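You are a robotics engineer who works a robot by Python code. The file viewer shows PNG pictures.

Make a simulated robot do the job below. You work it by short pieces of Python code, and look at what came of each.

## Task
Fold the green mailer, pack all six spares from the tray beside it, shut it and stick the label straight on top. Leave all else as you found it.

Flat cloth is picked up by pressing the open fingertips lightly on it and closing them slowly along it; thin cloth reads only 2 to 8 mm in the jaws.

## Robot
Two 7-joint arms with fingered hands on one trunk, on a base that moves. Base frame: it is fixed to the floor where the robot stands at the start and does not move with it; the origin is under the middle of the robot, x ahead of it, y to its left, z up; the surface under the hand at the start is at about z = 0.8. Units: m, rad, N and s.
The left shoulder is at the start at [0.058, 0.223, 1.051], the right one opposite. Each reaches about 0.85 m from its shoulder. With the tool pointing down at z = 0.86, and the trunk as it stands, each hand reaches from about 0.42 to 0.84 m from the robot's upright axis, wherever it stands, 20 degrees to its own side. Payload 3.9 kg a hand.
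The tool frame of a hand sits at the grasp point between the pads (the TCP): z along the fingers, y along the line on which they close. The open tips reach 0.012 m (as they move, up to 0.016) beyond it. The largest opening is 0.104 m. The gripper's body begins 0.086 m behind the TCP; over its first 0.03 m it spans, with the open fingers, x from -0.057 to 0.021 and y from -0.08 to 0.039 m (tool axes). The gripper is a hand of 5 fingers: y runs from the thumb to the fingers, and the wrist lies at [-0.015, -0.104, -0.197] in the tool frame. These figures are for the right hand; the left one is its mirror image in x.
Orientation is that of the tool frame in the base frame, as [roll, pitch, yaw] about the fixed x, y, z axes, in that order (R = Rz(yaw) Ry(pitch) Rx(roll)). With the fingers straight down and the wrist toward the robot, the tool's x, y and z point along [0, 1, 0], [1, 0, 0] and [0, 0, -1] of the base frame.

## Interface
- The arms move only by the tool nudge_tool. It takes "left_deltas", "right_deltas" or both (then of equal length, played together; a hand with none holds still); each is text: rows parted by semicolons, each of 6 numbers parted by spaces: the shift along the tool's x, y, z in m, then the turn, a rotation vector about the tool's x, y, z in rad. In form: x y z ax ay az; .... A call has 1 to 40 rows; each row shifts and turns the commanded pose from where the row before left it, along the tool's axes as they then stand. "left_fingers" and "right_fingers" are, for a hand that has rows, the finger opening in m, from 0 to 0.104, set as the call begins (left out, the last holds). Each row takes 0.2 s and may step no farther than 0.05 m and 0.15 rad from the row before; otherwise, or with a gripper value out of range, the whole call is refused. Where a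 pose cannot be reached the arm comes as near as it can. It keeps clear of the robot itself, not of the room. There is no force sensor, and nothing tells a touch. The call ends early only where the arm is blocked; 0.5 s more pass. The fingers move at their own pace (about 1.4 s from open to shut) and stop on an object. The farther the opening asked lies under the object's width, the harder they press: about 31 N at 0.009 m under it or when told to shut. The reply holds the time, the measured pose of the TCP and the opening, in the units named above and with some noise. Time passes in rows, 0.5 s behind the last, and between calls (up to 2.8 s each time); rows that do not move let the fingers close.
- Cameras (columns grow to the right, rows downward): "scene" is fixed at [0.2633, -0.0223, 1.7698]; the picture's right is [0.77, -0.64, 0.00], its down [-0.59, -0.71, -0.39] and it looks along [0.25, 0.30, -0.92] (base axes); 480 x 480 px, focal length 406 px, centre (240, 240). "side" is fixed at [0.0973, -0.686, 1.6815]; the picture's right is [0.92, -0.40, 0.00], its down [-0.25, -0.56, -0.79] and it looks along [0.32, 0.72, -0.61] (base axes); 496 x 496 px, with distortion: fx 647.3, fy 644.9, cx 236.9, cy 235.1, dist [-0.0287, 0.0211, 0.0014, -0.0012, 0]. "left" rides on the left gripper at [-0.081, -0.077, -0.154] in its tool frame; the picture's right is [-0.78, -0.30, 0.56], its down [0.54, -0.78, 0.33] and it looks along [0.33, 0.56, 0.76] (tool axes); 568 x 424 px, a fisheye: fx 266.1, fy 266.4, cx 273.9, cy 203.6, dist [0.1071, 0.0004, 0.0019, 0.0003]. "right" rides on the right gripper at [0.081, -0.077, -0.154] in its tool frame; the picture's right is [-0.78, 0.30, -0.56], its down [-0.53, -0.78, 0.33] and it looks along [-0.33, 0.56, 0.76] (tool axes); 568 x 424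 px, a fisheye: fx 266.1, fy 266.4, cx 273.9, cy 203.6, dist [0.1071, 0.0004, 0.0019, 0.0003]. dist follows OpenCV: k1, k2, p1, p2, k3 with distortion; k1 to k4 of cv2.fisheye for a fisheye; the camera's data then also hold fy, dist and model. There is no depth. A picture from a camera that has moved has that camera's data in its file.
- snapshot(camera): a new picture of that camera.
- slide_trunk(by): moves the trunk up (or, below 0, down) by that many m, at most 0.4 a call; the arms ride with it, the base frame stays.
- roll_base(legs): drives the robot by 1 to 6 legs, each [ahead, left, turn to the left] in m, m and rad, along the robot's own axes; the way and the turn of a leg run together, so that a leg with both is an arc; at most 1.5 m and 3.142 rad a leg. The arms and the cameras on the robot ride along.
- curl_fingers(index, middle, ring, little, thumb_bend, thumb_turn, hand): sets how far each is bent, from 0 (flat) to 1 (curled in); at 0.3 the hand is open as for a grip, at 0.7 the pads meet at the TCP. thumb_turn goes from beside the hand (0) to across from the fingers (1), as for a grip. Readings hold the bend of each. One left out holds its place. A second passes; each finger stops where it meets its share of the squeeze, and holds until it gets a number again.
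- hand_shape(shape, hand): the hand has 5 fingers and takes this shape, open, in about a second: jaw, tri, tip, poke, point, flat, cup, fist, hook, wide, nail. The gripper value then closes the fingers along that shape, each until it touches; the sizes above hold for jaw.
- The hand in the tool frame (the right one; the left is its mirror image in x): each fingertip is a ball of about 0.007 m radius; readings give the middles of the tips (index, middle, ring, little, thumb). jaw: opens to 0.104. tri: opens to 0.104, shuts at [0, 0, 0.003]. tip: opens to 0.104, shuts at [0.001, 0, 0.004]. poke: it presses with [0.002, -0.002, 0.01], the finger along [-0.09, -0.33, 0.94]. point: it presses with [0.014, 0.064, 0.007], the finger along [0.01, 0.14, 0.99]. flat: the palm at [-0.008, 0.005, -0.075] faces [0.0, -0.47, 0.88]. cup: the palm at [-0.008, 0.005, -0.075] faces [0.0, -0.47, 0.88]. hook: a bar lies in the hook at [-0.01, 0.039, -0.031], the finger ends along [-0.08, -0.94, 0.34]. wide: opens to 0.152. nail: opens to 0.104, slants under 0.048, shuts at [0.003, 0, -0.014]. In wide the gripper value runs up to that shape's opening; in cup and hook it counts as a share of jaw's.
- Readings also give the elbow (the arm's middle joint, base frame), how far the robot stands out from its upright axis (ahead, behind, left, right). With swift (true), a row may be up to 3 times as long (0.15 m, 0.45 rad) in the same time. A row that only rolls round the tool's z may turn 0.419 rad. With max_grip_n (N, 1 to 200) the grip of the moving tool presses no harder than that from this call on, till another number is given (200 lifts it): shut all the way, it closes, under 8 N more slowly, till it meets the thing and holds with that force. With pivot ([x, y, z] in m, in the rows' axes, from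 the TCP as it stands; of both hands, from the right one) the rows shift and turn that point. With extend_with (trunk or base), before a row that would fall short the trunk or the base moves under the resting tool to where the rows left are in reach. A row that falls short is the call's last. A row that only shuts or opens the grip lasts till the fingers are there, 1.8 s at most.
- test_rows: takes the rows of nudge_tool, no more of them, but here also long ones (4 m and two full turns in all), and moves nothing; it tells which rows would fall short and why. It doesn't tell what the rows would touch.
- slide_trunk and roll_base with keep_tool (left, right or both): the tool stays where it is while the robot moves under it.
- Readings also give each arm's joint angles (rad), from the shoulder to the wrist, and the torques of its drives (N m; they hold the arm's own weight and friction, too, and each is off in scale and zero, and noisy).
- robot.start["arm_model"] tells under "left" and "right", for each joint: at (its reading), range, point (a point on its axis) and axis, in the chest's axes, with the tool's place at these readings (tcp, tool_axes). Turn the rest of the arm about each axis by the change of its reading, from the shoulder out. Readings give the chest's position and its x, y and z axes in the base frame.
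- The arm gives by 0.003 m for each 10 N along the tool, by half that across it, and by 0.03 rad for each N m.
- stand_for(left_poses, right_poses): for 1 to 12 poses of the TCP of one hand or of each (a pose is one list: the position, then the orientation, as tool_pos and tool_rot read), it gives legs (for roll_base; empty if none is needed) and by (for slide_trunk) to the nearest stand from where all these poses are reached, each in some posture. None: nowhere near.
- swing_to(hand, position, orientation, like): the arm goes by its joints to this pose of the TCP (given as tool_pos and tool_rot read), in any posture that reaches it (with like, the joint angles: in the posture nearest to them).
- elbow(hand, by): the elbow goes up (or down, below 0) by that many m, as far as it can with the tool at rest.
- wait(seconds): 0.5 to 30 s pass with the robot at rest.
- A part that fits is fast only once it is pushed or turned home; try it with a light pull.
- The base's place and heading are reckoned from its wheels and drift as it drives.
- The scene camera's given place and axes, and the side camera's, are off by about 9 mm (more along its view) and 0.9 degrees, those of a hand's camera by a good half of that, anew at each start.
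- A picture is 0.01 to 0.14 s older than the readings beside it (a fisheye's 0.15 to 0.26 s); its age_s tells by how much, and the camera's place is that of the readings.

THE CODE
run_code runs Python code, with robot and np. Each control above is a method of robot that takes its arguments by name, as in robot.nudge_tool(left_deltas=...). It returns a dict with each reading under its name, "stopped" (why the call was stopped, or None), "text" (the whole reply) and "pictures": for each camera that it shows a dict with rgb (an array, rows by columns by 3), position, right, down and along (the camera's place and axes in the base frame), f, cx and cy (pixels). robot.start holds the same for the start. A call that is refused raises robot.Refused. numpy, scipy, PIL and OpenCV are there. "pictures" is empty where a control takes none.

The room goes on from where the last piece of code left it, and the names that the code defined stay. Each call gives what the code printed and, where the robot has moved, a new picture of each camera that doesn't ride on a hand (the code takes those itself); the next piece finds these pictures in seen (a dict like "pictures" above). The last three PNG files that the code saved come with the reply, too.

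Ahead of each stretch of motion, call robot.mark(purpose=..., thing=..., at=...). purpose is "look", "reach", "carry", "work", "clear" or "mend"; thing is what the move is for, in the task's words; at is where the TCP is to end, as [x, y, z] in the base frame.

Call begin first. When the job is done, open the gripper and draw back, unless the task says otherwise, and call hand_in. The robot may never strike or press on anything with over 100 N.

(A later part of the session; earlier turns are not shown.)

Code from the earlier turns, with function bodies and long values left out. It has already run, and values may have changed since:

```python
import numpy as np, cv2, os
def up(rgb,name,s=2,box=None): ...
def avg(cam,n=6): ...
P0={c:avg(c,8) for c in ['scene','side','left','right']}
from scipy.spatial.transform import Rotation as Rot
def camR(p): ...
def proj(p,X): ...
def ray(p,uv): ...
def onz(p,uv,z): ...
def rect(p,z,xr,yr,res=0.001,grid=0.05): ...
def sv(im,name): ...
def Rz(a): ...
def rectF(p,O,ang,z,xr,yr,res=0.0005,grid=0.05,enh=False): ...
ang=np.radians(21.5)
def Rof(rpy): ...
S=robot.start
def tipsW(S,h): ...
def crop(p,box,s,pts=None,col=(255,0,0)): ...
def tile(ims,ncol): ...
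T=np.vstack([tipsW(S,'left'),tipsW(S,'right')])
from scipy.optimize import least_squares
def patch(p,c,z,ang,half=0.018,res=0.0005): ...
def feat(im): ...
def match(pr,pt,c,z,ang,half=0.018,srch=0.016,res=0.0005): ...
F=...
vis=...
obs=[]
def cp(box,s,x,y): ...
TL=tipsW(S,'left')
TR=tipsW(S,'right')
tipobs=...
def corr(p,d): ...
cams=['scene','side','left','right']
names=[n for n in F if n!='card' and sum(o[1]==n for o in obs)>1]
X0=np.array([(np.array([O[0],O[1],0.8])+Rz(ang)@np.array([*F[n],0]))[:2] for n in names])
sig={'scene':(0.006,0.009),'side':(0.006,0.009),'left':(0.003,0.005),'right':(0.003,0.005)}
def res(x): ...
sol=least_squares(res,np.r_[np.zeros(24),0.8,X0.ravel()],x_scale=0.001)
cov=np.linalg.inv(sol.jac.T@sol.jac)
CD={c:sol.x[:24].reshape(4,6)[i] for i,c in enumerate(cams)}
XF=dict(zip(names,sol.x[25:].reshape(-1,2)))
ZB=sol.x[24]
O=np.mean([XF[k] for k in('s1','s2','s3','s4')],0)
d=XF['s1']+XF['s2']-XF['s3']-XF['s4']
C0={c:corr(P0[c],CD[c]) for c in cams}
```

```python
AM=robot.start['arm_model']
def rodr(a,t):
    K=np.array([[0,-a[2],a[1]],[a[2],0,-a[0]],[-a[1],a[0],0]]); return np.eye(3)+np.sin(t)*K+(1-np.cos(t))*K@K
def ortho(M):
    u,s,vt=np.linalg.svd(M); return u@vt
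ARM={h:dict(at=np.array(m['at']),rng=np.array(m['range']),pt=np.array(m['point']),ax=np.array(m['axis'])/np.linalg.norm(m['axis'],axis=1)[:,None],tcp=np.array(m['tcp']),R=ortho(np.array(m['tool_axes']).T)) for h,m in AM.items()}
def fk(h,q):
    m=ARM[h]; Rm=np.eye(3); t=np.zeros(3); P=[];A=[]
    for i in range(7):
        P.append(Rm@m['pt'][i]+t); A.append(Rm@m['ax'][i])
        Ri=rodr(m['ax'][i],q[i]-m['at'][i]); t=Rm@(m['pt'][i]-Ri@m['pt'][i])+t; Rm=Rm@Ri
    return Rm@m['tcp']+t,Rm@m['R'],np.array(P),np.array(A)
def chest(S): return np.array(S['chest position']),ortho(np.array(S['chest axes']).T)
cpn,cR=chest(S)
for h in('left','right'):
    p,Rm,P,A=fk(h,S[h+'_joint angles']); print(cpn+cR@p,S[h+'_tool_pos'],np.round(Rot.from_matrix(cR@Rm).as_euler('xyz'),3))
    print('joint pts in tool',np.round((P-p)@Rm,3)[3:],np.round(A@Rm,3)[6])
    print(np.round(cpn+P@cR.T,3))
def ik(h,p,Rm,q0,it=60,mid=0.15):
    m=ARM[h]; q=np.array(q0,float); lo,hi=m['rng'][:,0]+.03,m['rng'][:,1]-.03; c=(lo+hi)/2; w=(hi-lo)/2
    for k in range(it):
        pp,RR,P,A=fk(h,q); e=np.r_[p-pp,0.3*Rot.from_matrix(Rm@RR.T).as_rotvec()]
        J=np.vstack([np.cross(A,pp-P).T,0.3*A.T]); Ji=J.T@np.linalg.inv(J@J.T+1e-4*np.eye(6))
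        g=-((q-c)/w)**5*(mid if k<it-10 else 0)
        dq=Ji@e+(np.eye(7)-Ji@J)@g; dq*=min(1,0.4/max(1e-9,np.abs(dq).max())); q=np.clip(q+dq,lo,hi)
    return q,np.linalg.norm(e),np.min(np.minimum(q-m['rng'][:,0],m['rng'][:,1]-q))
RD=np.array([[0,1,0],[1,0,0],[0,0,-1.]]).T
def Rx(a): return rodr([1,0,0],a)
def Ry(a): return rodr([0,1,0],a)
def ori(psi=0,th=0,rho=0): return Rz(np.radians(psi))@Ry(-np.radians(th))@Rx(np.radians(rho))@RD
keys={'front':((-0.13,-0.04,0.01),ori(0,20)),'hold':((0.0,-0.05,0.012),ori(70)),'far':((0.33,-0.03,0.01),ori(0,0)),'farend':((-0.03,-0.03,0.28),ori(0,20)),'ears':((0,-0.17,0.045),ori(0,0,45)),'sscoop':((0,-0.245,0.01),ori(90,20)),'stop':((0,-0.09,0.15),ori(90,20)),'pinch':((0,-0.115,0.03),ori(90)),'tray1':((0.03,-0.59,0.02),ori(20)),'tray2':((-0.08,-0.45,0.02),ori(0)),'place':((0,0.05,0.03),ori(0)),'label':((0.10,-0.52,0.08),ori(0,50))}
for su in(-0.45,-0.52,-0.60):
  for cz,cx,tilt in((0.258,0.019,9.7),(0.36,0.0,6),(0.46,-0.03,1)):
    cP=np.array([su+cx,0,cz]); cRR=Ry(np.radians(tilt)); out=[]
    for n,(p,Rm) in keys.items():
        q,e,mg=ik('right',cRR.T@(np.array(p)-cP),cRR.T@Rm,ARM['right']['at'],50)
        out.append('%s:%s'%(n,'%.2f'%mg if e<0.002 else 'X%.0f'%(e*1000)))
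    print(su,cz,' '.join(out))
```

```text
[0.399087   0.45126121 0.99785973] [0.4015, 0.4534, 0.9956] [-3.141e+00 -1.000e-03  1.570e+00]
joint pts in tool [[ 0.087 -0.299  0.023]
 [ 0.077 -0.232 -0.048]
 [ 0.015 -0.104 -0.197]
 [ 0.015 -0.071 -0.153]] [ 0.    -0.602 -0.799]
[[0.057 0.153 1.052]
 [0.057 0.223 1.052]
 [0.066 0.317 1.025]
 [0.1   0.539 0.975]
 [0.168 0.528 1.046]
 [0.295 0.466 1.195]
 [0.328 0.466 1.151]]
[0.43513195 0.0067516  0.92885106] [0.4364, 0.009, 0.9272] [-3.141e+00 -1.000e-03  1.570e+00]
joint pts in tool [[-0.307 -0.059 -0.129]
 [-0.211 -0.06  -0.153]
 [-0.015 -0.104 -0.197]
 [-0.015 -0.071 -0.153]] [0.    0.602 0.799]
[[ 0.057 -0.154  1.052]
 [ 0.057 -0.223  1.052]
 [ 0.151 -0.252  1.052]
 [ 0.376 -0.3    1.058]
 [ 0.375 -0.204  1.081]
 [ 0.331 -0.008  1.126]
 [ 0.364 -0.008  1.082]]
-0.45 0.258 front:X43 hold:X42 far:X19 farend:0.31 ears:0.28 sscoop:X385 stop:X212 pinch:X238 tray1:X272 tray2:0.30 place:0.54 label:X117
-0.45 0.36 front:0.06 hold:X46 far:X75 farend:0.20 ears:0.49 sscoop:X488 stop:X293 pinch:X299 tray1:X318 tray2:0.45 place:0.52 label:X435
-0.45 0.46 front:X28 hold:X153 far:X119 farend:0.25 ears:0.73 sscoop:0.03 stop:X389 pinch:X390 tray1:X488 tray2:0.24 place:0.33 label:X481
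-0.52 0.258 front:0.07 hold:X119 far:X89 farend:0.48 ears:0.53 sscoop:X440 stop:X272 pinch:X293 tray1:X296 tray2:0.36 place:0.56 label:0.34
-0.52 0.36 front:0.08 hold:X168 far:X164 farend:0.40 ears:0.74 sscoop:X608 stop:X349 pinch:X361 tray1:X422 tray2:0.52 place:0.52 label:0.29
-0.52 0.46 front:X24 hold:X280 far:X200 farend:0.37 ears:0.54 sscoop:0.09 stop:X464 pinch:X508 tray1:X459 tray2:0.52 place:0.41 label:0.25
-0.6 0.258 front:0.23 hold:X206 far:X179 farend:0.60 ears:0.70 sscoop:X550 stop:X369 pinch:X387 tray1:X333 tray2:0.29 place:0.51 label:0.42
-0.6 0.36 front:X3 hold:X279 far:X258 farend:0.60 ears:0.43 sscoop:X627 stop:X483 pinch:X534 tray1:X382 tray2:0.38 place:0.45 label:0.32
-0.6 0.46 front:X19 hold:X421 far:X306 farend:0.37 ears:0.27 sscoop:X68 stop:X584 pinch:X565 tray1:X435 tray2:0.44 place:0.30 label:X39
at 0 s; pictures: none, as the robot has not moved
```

```python
import time
def ik(h,p,Rm,q0,it=40,fix=None):
    m=ARM[h]; q=np.array(q0,float); lo,hi=m['rng'][:,0],m['rng'][:,1]
    for k in range(it):
        pp,RR,P,A=fk(h,q); e=np.r_[p-pp,0.3*Rot.from_matrix(Rm@RR.T).as_rotvec()]
        if np.linalg.norm(e)<2e-4: break
        J=np.vstack([np.cross(A,pp-P).T,0.3*A.T])
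        if fix is not None: J[:,fix]=0
        dq=J.T@np.linalg.solve(J@J.T+2e-4*np.eye(6),e); dq*=min(1,0.5/max(1e-9,np.abs(dq).max())); q=q+dq
    return q,np.linalg.norm(e),np.min(np.minimum(q-lo,hi-q))
def wrap(a): return (a+np.pi)%(2*np.pi)-np.pi
def ik_all(h,p,Rm,n=25):
    # sweep upper-arm roll (joint 3); solve wrist position with joints 1,2,4 and the wrist analytically
    m=ARM[h]; sg=1 if h=='right' else -1; wt=(m['pt'][5]-m['tcp'])@m['R']; w=p+Rm@wt; out=[]
    q=np.array([0.8,0.6,0,1.5,0,0,0.])
    for q3 in np.linspace(-sg*1.9,sg*0.9,n):
        q[2]=q3
        for k in range(25):
            _,_,P,A=fk(h,q); e=w-P[5]
            if np.linalg.norm(e)<2e-4: break
            J=np.cross(A,P[5]-P).T[:,[0,1,3]]; dq=J.T@np.linalg.solve(J@J.T+1e-4*np.eye(3),e); dq*=min(1,0.5/np.abs(dq).max()); q[[0,1,3]]+=dq
            q[3]=np.clip(q[3],0.2,2.9)
        if np.linalg.norm(e)>1e-3: q=np.array([0.8,0.6,0,1.5,0,0,0.]); continue
        q[4:]=0; _,R0,P,A=fk(h,q); B=np.stack([np.cross(A[5],A[4]),A[5],A[4]],1)
        a,b,c=Rot.from_matrix(ortho(B.T@Rm@R0.T@B)).as_euler('ZYZ'); s7=np.sign(A[6]@A[4])
        for aa,bb,cc in((a,b,c),(wrap(a+np.pi),-b,wrap(c+np.pi))):
            qq=q.copy(); qq[4:]=aa,bb,cc*s7; mg=np.min(np.minimum(qq-m['rng'][:,0],m['rng'][:,1]-qq)); out.append((mg,qq))
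    return out
_,_,P,A=fk('right',[0.8,0.6,0,1.5,0,0,0]); print(A[4]@A[6],A[4]@A[5])
p,Rm,_,_=fk('right',ARM['right']['at']); o=ik_all('right',p,Rm); mg,qq=max(o,key=lambda t:t[0]); print(mg,qq,fk('right',qq)[0]-p,np.abs(fk('right',qq)[1]-Rm).max())
t=time.time()
for su in(-0.45,-0.52,-0.60):
  for cz,cx,tilt in((0.258,0.019,9.7),(0.36,0.0,6),(0.46,-0.03,1)):
    cP=np.array([su+cx,0,cz]); cRR=Ry(np.radians(tilt)); out=[]
    for n,(p,Rm) in keys.items():
        o=ik_all('right',cRR.T@(np.array(p)-cP),cRR.T@Rm,15)
        out.append('%s:%s'%(n,'%.2f'%max(k[0] for k in o) if o else 'X'))
    print(su,cz,' '.join(out))
print(time.time()-t)
```

```text
0.9999999953540942 -1.87702196171397e-05
0.43931017536005834 [ 2.10358634  0.32194238 -1.66666667  2.07395982 -1.89308388  1.53951335
 -1.37123668] [4.25205831e-05 1.65378194e-05 8.37699279e-06] 8.621590030566395e-05
-0.45 0.258 front:-0.06 hold:0.54 far:X farend:0.31 ears:0.28 sscoop:0.86 stop:0.66 pinch:0.65 tray1:0.97 tray2:0.30 place:0.53 label:0.75
-0.45 0.36 front:0.18 hold:0.71 far:X farend:0.20 ears:0.49 sscoop:0.96 stop:0.75 pinch:0.81 tray1:1.05 tray2:0.45 place:0.54 label:0.99
-0.45 0.46 front:0.51 hold:0.96 far:X farend:0.25 ears:0.84 sscoop:0.88 stop:0.99 pinch:1.05 tray1:0.60 tray2:0.73 place:0.56 label:1.07
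-0.52 0.258 front:0.08 hold:0.83 far:X farend:0.49 ears:0.53 sscoop:0.84 stop:0.87 pinch:0.89 tray1:0.93 tray2:0.49 place:0.56 label:0.97
-0.52 0.36 front:0.30 hold:0.97 far:X farend:0.40 ears:0.74 sscoop:0.84 stop:1.03 pinch:0.96 tray1:0.67 tray2:0.64 place:0.56 label:1.23
-0.52 0.46 front:0.64 hold:0.81 far:X farend:0.47 ears:1.10 sscoop:X stop:1.01 pinch:0.86 tray1:X tray2:0.93 place:0.49 label:0.72
-0.6 0.258 front:0.28 hold:0.88 far:X farend:0.63 ears:0.85 sscoop:0.66 stop:0.84 pinch:0.85 tray1:X tray2:0.75 place:0.53 label:1.18
-0.6 0.36 front:0.50 hold:0.78 far:X farend:0.67 ears:1.08 sscoop:X stop:0.87 pinch:0.80 tray1:X tray2:0.91 place:0.48 label:0.84
-0.6 0.46 front:0.78 hold:0.35 far:X farend:0.69 ears:0.96 sscoop:X stop:0.30 pinch:X tray1:X tray2:1.24 place:0.32 label:X
4.138171195983887
at 0 s; pictures: none, as the robot has not moved
```

```python
ang=np.radians(21.47); O=np.array([XF['s1'],XF['s2'],XF['s3'],XF['s4']]).mean(0)+Rz(ang)[:2,:2]@np.array([0.0005,0.0]); ZT=0.801
def toW(X): return (np.atleast_2d(X)-np.array([O[0],O[1],ZT]))@Rz(ang)
def toB(X): return np.atleast_2d(X)@Rz(ang).T+np.array([O[0],O[1],ZT])
def tri(ps,uvs):
    A=np.zeros((3,3)); b=np.zeros(3); L=[]
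    for p,uv in zip(ps,uvs):
        d=ray(p,uv)[0]; M=np.eye(3)-np.outer(d,d); A+=M; b+=M@p['position']; L.append((M,p['position']))
    X=np.linalg.solve(A,b); return X,[round(float(np.linalg.norm(M@(X-o)))*1000,1) for M,o in L]
print('leg foot',toW(onz(C0['side'],[[115,392]],0)))
print('base outline',toW(onz(C0['scene'],[[128,400],[150,383],[172,378],[200,383],[240,412],[250,445],[250,478]],0.2)))
print('green bottle',toW(tri([C0['scene'],C0['side']],[(86,103),(124,115)])[0]))
print('yellow thing',toW(onz(C0['scene'],[[105,102]],0.82)))
X,e=tri([C0['scene'],C0['side']],[(305.5,123),(328,121.5)]); print('card top left',toW(X),e)
for a,b in [((357,283.7),(362.6,297.5)),((388,296),(398,317.5)),((371.5,342.5),(361.5,354)),((338.5,328.5),(325,331.5))]:
    X,e=tri([C0['scene'],C0['side']],[a,b]); print('label',toW(X),e)
print('robot',toW([0,0,0]))
sv(rectF(C0['scene'],O,ang,0.0,(-0.9,0.5),(-0.9,0.9),res=0.0018,grid=0.1),'a.png')
sv(rectF(C0['scene'],O,ang,0.8,(-0.5,0.5),(-0.1,0.9),res=0.0012,grid=0.1),'b.png')
print(robot.stand_for(left_poses=[[*toB([0.33,0.06,0.02])[0],*Rot.from_matrix(Rz(ang)@ori(0,20)).as_euler('xyz')],[*toB([0,0.245,0.01])[0],*Rot.from_matrix(Rz(ang)@ori(-90,20)).as_euler('xyz')]],right_poses=[[*toB([-0.13,-0.04,0.01])[0],*Rot.from_matrix(Rz(ang)@ori(0,15)).as_euler('xyz')],[*toB([0,-0.245,0.01])[0],*Rot.from_matrix(Rz(ang)@ori(90,20)).as_euler('xyz')]]))
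```

```text
leg foot [[ 0.09096932  0.32556359 -0.801     ]]
base outline [[-0.34562513  0.00481382 -0.601     ]
 [-0.25883096 -0.0323976  -0.601     ]
 [-0.20516559 -0.09370451 -0.601     ]
 [-0.17029645 -0.19313929 -0.601     ]
 [-0.18536278 -0.36915578 -0.601     ]
 [-0.26119456 -0.4506153  -0.601     ]
 [-0.34916272 -0.49794415 -0.601     ]]
green bottle [[0.28648962 0.3678668  0.11052334]]
yellow thing [[0.36663958 0.39816087 0.019     ]]
card top left [[ 0.38685498 -0.21135328  0.2655048 ]] [1.0, 1.0]
label [[ 0.18079619 -0.4711157   0.08200349]] [0.3, 0.3]
label [[ 0.1887013  -0.54389656  0.07703874]] [1.1, 1.1]
label [[ 0.07296408 -0.54941654  0.07847107]] [0.8, 0.8]
label [[ 0.06679306 -0.47515497  0.08142435]] [0.9, 0.9]
robot [[-0.41720342 -0.24482131 -0.801     ]]
{'stopped': None, 'text': 'legs: [[-0.075, 0.15, 0.0], [0.0, 0.0, 0.262]]\nby: 0.0', 'legs': [[-0.075, 0.15, 0.0], [0.0, 0.0, 0.262]], 'by': 0.0, 'pictures': {}}
at 0 s; pictures: scene, side, a.png, b.png
```

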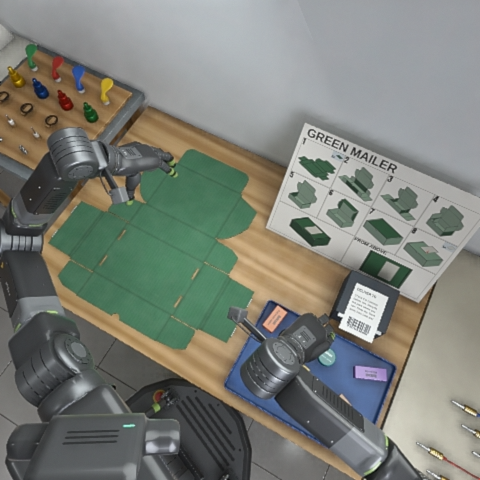

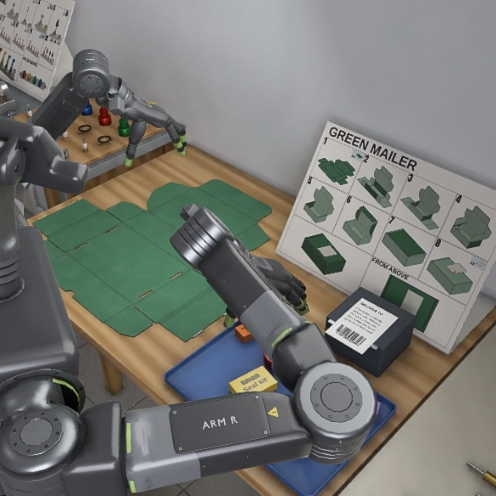

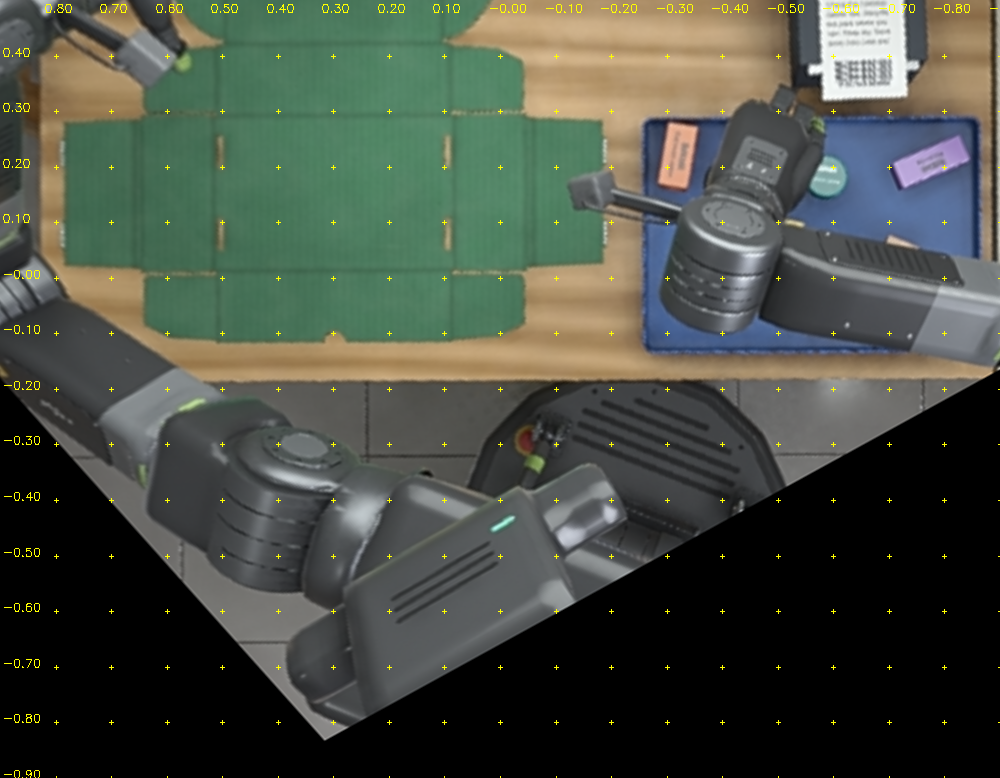

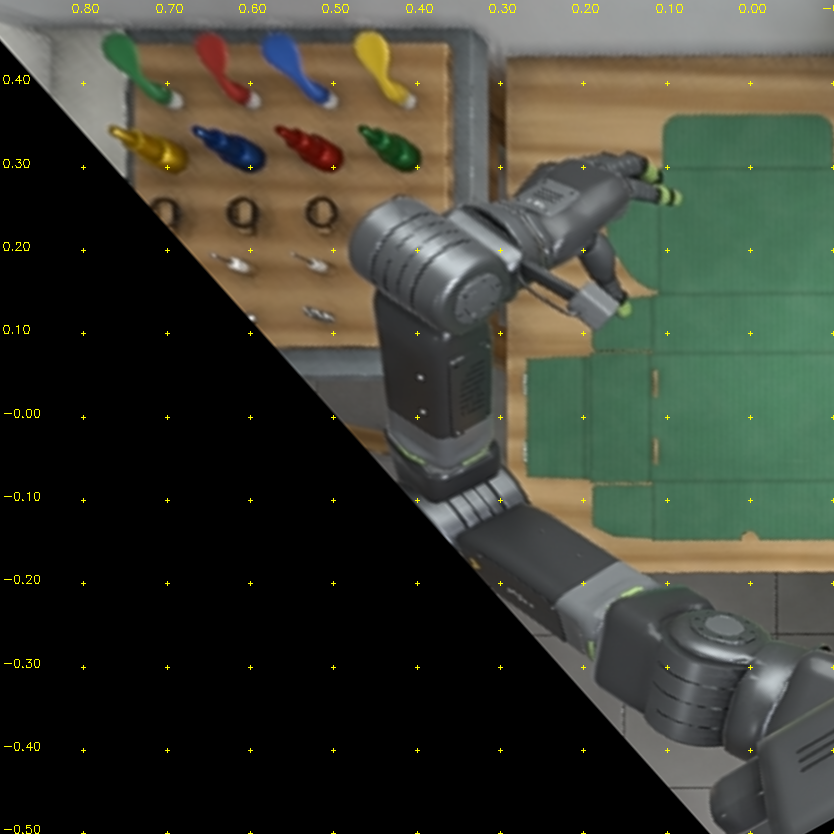

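```python
def show(S,keys=None):
    print('t',S['time'],'stopped',S['stopped'])
    for h in('left','right'):
        Rm=Rz(-ang)@Rof(S[h+'_tool_rot'])
        print(h,'W',np.round(toW(S[h+'_tool_pos'])[0],4),'w',S[h+'_gripper_width'],S[h+'_shape'],'bend',S[h+'_bend'],'\n   q',S[h+'_joint angles'],'tau',S[h+'_joint torques'])
    print('chest',np.round(toW(S['chest position'])[0],3),'trunk',S['trunk travel left (down, up)'],'base',S['robot x, y, heading'])
x0,y0,h0=S['robot x, y, heading']; tgt=toB([-0.44,-0.04,0])[0]; th=ang-h0
d=Rz(-h0)[:2,:2]@(tgt[:2]-[x0,y0]); V=np.array([[np.sin(th),-(1-np.cos(th))],[1-np.cos(th),np.sin(th)]])/th
leg=np.linalg.solve(V,d); print(tgt,leg,th)
robot.mark(purpose='reach',thing='green mailer',at=toB([-0.004,-0.03,0.126])[0].round(3).tolist())
S=robot.roll_base(legs=[[float(leg[0]),float(leg[1]),float(th)]]); show(S); print(S['text'][:300])
S=robot.hand_shape(shape='hook',hand='left'); show(S); print(S['left_fingertips'])
P1={c:avg(c,5) for c in cams}
up(P1['left']['rgb'],'l.png',2); up(P1['right']['rgb'],'r.png',2); up(P1['side']['rgb'],'s.png',2.5)
```

```text
[-0.09618218  0.18226475  0.801     ] [-0.06061033  0.19740781] 0.37872219040318256
t 2.1 stopped None
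left W [-0.0448  0.4127  0.1936] w 0.1038 jaw bend [0.3, 0.3, 0.3, 0.3, 0.3, 0.97] 
   q [0.469, 1.278, 0.463, 2.019, 1.363, -1.78, 0.311] tau [6.6, 13.82, 5.27, 0.75, -0.09, 0.8, 0.03]
right W [-0.0049 -0.0307  0.1261] w 0.1038 jaw bend [0.3, 0.3, 0.3, 0.3, 0.3, 0.97] 
   q [1.744, 0.291, -1.319, 2.07, -2.107, 1.878, -1.527] tau [16.75, 0.42, 5.41, -0.24, -0.86, 0.01, -0.01]
chest [-0.423 -0.042  0.257] trunk [-0.175, 0.216] base [-0.0944, 0.1763, 0.378]
time: 2.1
left_tool_pos: [0.1059, 0.7482, 0.9946]
left_tool_rot: [-3.14, 0.006, 1.954]
left_gripper_width: 0.1038
left_shape: jaw
left_bend: [0.3, 0.3, 0.3, 0.3, 0.3, 0.97]
left_fingertips: [[-0.0064, 0.0583, 0.0032], [0.0111, 0.0589, 0.0041], [0.0275, 0.0609, 0.0004], [0.0432, 0.0571, -0.0189], [-0
t 3.7 stopped None
left W [-0.0439  0.4114  0.1942] w 0.0401 hook bend [0.56, 0.49, 0.56, 0.63, 0.76, 0.17] 
   q [0.469, 1.278, 0.461, 2.019, 1.363, -1.78, 0.312] tau [6.08, 12.78, 5.48, 0.33, -0.19, 0.71, 0.01]
right W [-0.005 -0.032  0.126] w 0.1038 jaw bend [0.3, 0.3, 0.3, 0.3, 0.3, 0.97] 
   q [1.742, 0.293, -1.319, 2.07, -2.107, 1.878, -1.527] tau [16.47, -0.37, 5.28, -0.16, -0.82, 0.04, 0.08]
chest [-0.422 -0.043  0.255] trunk [-0.175, 0.216] base [-0.0944, 0.1763, 0.378]
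[[-0.0082, 0.0342, -0.0149], [0.0099, 0.0405, -0.008], [0.0275, 0.0324, -0.0146], [0.0467, 0.0251, -0.0276], [-0.0474, 0.0498, -0.0422]]
at 4 s; pictures: scene, side, l.png, r.png, s.png
```

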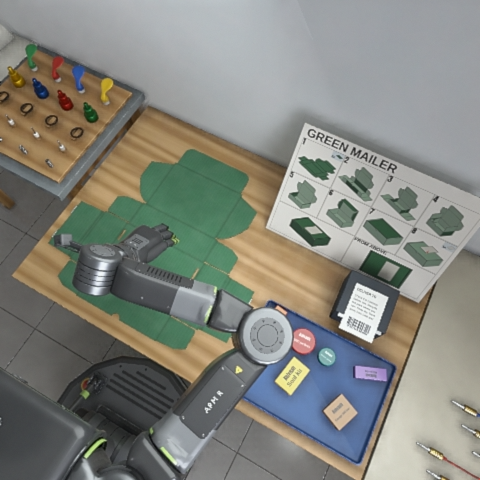

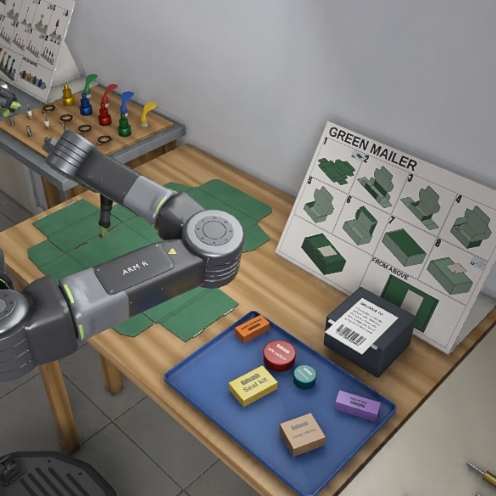

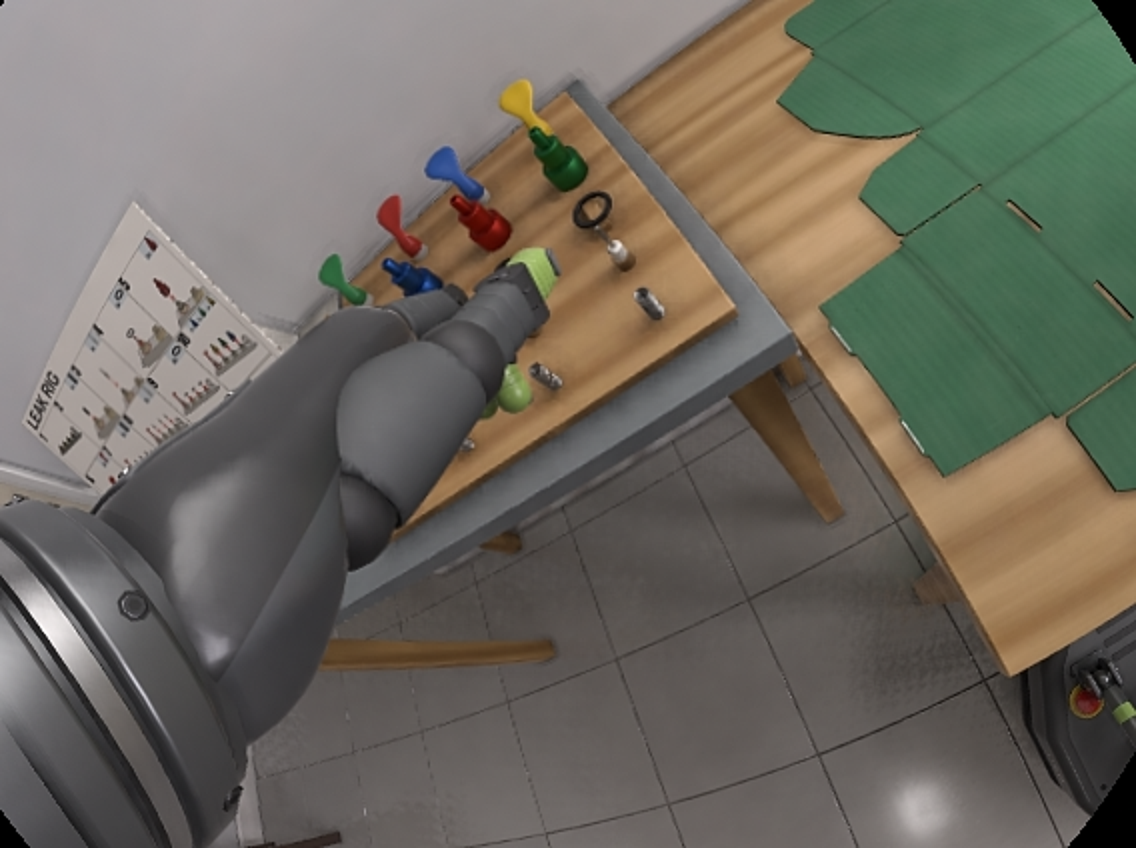

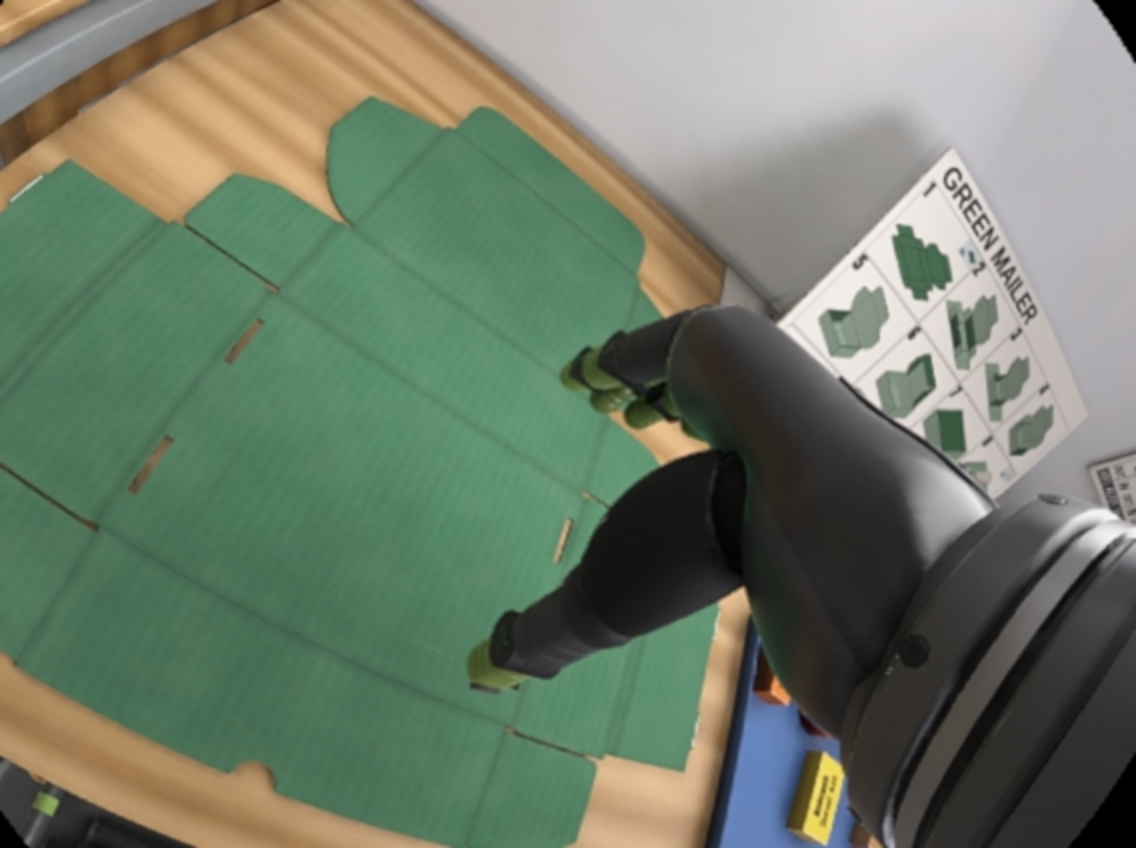

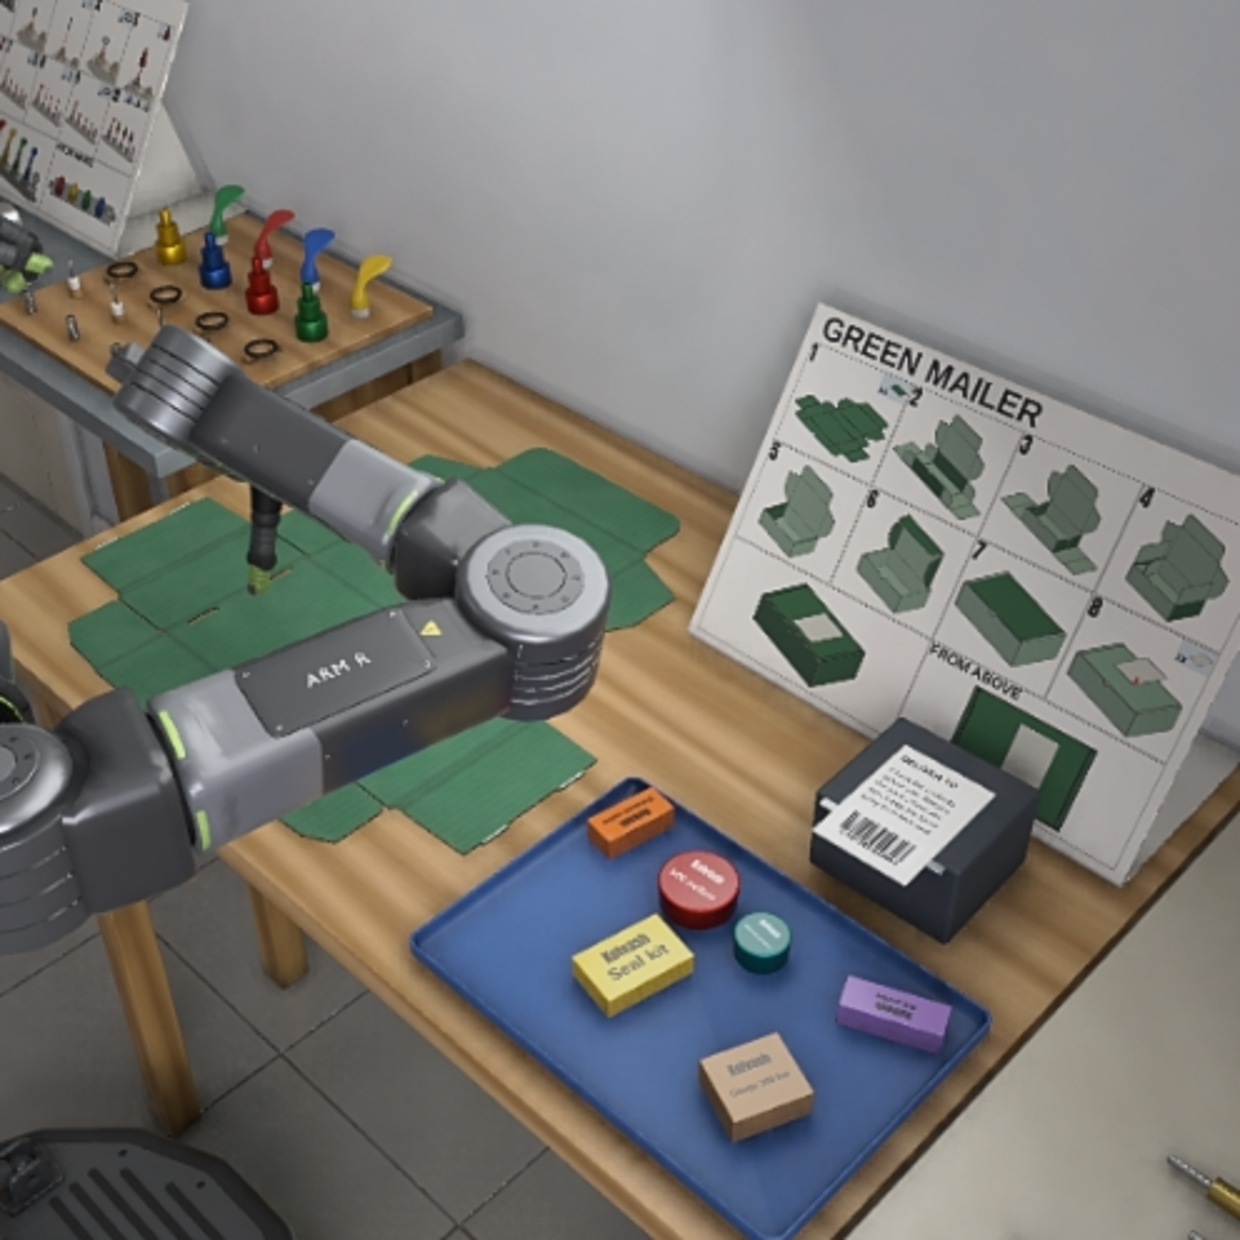

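```python
C1={c:corr(P1[c],CD[c]) for c in cams}
FW={'s1':(0.04,0.112),'s2':(-0.04,0.112),'s3':(0.04,-0.112),'s4':(-0.04,-0.112),'notch':(-0.143,0),'tl':(0.355,0.096),'tr':(0.355,-0.096),'dl':(0.267,0.165),'el':(0.135,0.18),'gl':(0.077,0.189),'cl1':(0.068,0.264),'cl2':(-0.068,0.264),'gl2':(-0.077,0.189),'el2':(-0.135,0.18),'gr2':(-0.077,-0.189),'cr2':(-0.068,-0.264),'vl':(0.149,0.115),'nl':(0.293,0.105)}
vis1={'left':['s1','s2','dl','el','gl','cl1','cl2','gl2','el2','vl','nl','tl'],'right':['s1','s2','s3','notch','tl','tr','dl','el','gl','cl1','gr2','cr2','vl','nl']}
obs1=[]; X1={}
for n,(u,v) in FW.items():
    c=toB([u,v,ZB-ZT])[0]; ref=C1['scene'] if n in('tl','tr','dl','el','gl','vl','nl','gr2','cr2') else C0['scene']
    X1['b'+n]=c[:2]; obs1.append(('scene','b'+n,proj(ref,c)[0]))
    for cam in vis1:
        if n in vis1[cam]:
            X,q=match(ref,C1[cam],c,ZB,ang)
            if X is not None and q>0.85: obs1.append((cam+'1','b'+n,proj(C1[cam],X)[0]))
            print(n,cam,None if X is None else np.round((X-c)@Rz(ang)*1000,1)[:2],round(q,2))
names1=[n for n in X1 if sum(o[1]==n for o in obs1)>1]; allN=names+names1
def odo(p,o):
    q=dict(p); Rm=Rz(o[2]); c=np.array([O[0],O[1],0]); q['position']=Rm@(p['position']-c)+c+np.array([o[0],o[1],0])
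    for k in('right','down','along'): q[k]=Rm@p[k]
    return q
def res(x):
    D=x[:24].reshape(4,6); z=x[24]; o=x[25:28]; X=np.c_[x[28:].reshape(-1,2),np.full(len(allN),z)]
    C={c:corr(P0[c],D[i]) for i,c in enumerate(cams)}; r=[]
    C['left1']=odo(corr(P1['left'],D[2]),o); C['right1']=odo(corr(P1['right'],D[3]),o)
    for i,c in enumerate(cams): r+=list(D[i,:3]/sig[c][0])+list(D[i,3:]/sig[c][1])
    r+=list(o/np.array([.01,.01,.02]))
    for c,n,uv in obs+obs1:
        if n in allN: r+=list((proj(C[c],X[allN.index(n)])[0]-uv)/0.35)
    for c,Xt,uv in tipobs: r+=list((proj(C[c],Xt)[0]-uv)/0.7)
    return np.array(r)
sol1=least_squares(res,np.r_[sol.x[:25],np.zeros(3),sol.x[25:],np.array([X1[n] for n in names1]).ravel()],x_scale=0.001,loss='soft_l1')
cov=np.linalg.inv(sol1.jac.T@sol1.jac)
print('z',sol1.x[24],np.sqrt(cov[24,24]),'odo',sol1.x[25:28],'rms',np.sqrt(np.mean(sol1.fun**2)))
for i,c in enumerate(cams): print(c,np.round(sol1.x[:24].reshape(4,6)[i]*1000,1))
```

```text
s1 left [-1.9 -2.5] 0.6
s1 right [-0.7 -4.7] 0.91
s2 left [ 6.3 -2.3] 0.52
s2 right [ 0.5 -4.6] 0.93
s3 right [ 1.3 -1.9] 0.88
notch right [-0.3 -2.6] 1.0
tl left [-4.  -3.4] 0.99
tl right [ 2.  -4.6] 1.0
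tr right [ 1.7 -4.6] 0.99
dl left [-2.8 -3.5] 0.99
dl right [ 1.7 -4.6] 1.0
el left [-2.4 -3.1] 0.99
el right [ 0.4 -4.5] 1.0
gl left [-0.6 -2.1] 0.98
gl right [ 0.9 -4.2] 0.99
cl1 left [-0. -4.] 0.99
cl1 right [ 1.3 -4.8] 1.0
cl2 left [-1.7 -2.8] 0.88
gl2 left [-0.5 -1.7] 0.99
el2 left None 0
gr2 right [-0. -2.] 0.98
cr2 right [-1.3 -2.9] 0.76
vl left [-2.3  1.3] 0.95
vl right [ 0.1 -1. ] 0.98
nl left [-4.1 -1.9] 0.99
nl right [ 0.6 -4.1] 1.0
z 0.8029614235235228 0.00131370832716202 odo [-0.00066063  0.00244449  0.00179021] rms 0.6549771471470318
scene [ -5.9  -0.  -10.5   0.5   8.6   0.5]
side [-7.4 -3.6 -5.1 -0.3 -1.7  3.8]
left [ 0.8  0.2 -1.  -1.6  2.2  1. ]
right [ 1.2  1.9 -2.3  0.5 -6.3  1.2]
at 4 s; pictures: none, as the robot has not moved
```

```python
ps=[robot.snapshot(camera='right')['pictures']['right'] for i in range(5)]
print([np.round(p['position'],4).tolist() for p in ps], ps[0]['along'], ps[1]['along'])
CD={c:sol1.x[:24].reshape(4,6)[i].copy() for i,c in enumerate(cams)}
o=sol1.x[25:28]; Xs=dict(zip(allN,sol1.x[28:].reshape(-1,2)))
# fixed cameras into the present odometry frame
def invodo(p,o):
    q=dict(p); Rm=Rz(-o[2]); c=np.array([O[0],O[1],0]); q['position']=Rm@(p['position']-c-np.array([o[0],o[1],0]))+c
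    for k in('right','down','along'): q[k]=Rm@p[k]
    return q
FIX={c:{k:v for k,v in invodo(corr(P0[c],CD[c]),o).items() if k!='rgb'} for c in('scene','side')}
def cal(c,p):
    if c in FIX: q=dict(FIX[c]); q['rgb']=p['rgb']; return q
    return corr(p,CD[c])
def avg(cam,n=4):
    ps=[robot.snapshot(camera=cam)['pictures'][cam] for i in range(n)]
    p=dict(ps[-1])
    for k in('rgb','position','right','down','along'): p[k]=np.mean([np.asarray(q[k],float) for q in ps],0)
    return p
# ---- blank model (flat coordinates, top face at z=TH)
TH=0.0017
def mir(P,su=1,sv=1): return [(su*a,sv*b) for a,b in P]
def arc(c,r,a0,a1,n=5): return [(c[0]+r*np.cos(t),c[1]+r*np.sin(t)) for t in np.radians(np.linspace(a0,a1,n))]
DU,DV,HW=0.0765,0.1185,0.0713
ear=[(0.080,0.115),(0.080,0.184),(0.084,0.188),(0.131,0.188),(0.142,0.163),(0.1455,0.115)]
dust=[(0.151,0.1075),(0.153,0.117),(0.167,0.137),(0.19,0.154),(0.217,0.168),(0.27,0.168),(0.291,0.1075)]
PAN={'base':(None,None,None,[(-DU,-DV),(DU,-DV),(DU,DV),(-DU,DV)]),
'front':('base',(-DU,0),(0,1,0),[(-DU,-.115),(-DU,.115),(-DU-HW,.115),(-DU-HW,.011)]+arc((-DU-HW,0),.011,60,-60)+[(-DU-HW,-.011),(-DU-HW,-.115)]),
'back':('base',(DU,0),(0,-1,0),[(DU,-.115),(DU+HW,-.115),(DU+HW,.115),(DU,.115)]),
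'lid':('back',(DU+HW,0),(0,-1,0),[(DU+HW,-.1075),(.2975,-.1075),(.2975,.1075),(DU+HW,.1075)]),
'tuck':('lid',(.2975,0),(0,-1,0),[(.2975,-.102)]+arc((.3445,-.084),.018,-90,0)+arc((.3445,.084),.018,0,90)+[(.2975,.102)])}
for s,n in((1,'L'),(-1,'R')):
    PAN['fe'+n]=('front',(0,s*.115),(s,0,0),mir(ear,-1,s)); PAN['be'+n]=('back',(0,s*.115),(s,0,0),mir(ear,1,s))
    PAN['du'+n]=('lid',(0,s*.1075),(s,0,0),mir(dust,1,s))
    PAN['out'+n]=('base',(0,s*DV),(s,0,0),mir([(-.0775,DV),(.0775,DV),(.0775,.190),(-.0775,.190)],1,s))
    PAN['top'+n]=('out'+n,(0,s*.190),(s,0,0),mir([(-.074,.190),(.074,.190),(.074,.1967),(-.074,.1967)],1,s))
    PAN['in'+n]=('top'+n,(0,s*.1967),(s,0,0),mir([(-.074,.1967),(.074,.1967),(.0705,.266),(-.0705,.266)],1,s))
ST={k:0.0 for k in PAN if k!='base'}; ST.update(x=0.,y=0.,yaw=0.,z=0.)
def frames(st):
    Fm={'base':(Rz(np.radians(st['yaw'])),np.array([st['x'],st['y'],st['z']+TH/2]))}
    for k,(par,pt,ax,poly) in PAN.items():
        if par is None: continue
        Rp,tp=Fm[par]; Ri=rodr(ax,np.radians(st[k])); c=np.array([*pt,0.]); Fm[k]=(Rp@Ri,Rp@(c-Ri@c)+tp)
    return Fm
def polys(st):
    Fm=frames(st); return {k:np.c_[np.array(PAN[k][3]),np.zeros(len(PAN[k][3]))]@Fm[k][0].T+Fm[k][1] for k in PAN}
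def overlay(p,st,s=2,box=None,extra=None,only=None,col=(255,255,0)):
    H,Wd=p['rgb'].shape[:2]; box=box or (0,0,Wd,H); im=crop(p,box,s).copy()
    def draw(P,c):
        Q=np.vstack([np.linspace(P[i],P[(i+1)%len(P)],8) for i in range(len(P))]); XB=toB(Q)
        ok=(XB-p['position'])@p['along']>0.01; uv=(proj(p,XB)-box[:2]+.5)*s
        for i in range(len(Q)-1):
            if ok[i] and ok[i+1] and np.abs(uv[i:i+2]).max()<1e4: cv2.line(im,tuple((uv[i]*16).astype(int).tolist()),tuple((uv[i+1]*16).astype(int).tolist()),c,1,cv2.LINE_AA,4)
    if st:
      for k,P in polys(st).items():
        if only is None or k in only: draw(P,col)
    for P in extra or []: draw(np.array(P),(255,0,0))
    return im
Oo=np.mean([Xs[k] for k in('s1','s2','s3','s4')],0); print(Oo,O)
O=Oo-o[:2]; ang=ang-o[2]; ZT=0.801
P1={c:avg(c) for c in cams}; C1={c:cal(c,P1[c]) for c in cams}
sv(overlay(C1['right'],ST,2.5),'a.png'); sv(overlay(C1['left'],ST,4,(340,0,568,300)),'b.png'); sv(overlay(cal('scene',P0['scene']),ST,5,(30,130,280,360)),'c.png')
```

```text
[[0.2051, 0.3953, 1.081], [0.2051, 0.3953, 1.081], [0.2051, 0.3953, 1.081], [0.2051, 0.3953, 1.081], [0.2051, 0.3953, 1.081]] [ 0.639  -0.1032 -0.7623] [ 0.639  -0.1032 -0.7623]
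[0.29866326 0.37941261] [0.29864537 0.38053529]
at 4 s; pictures: a.png, b.png, c.png
```

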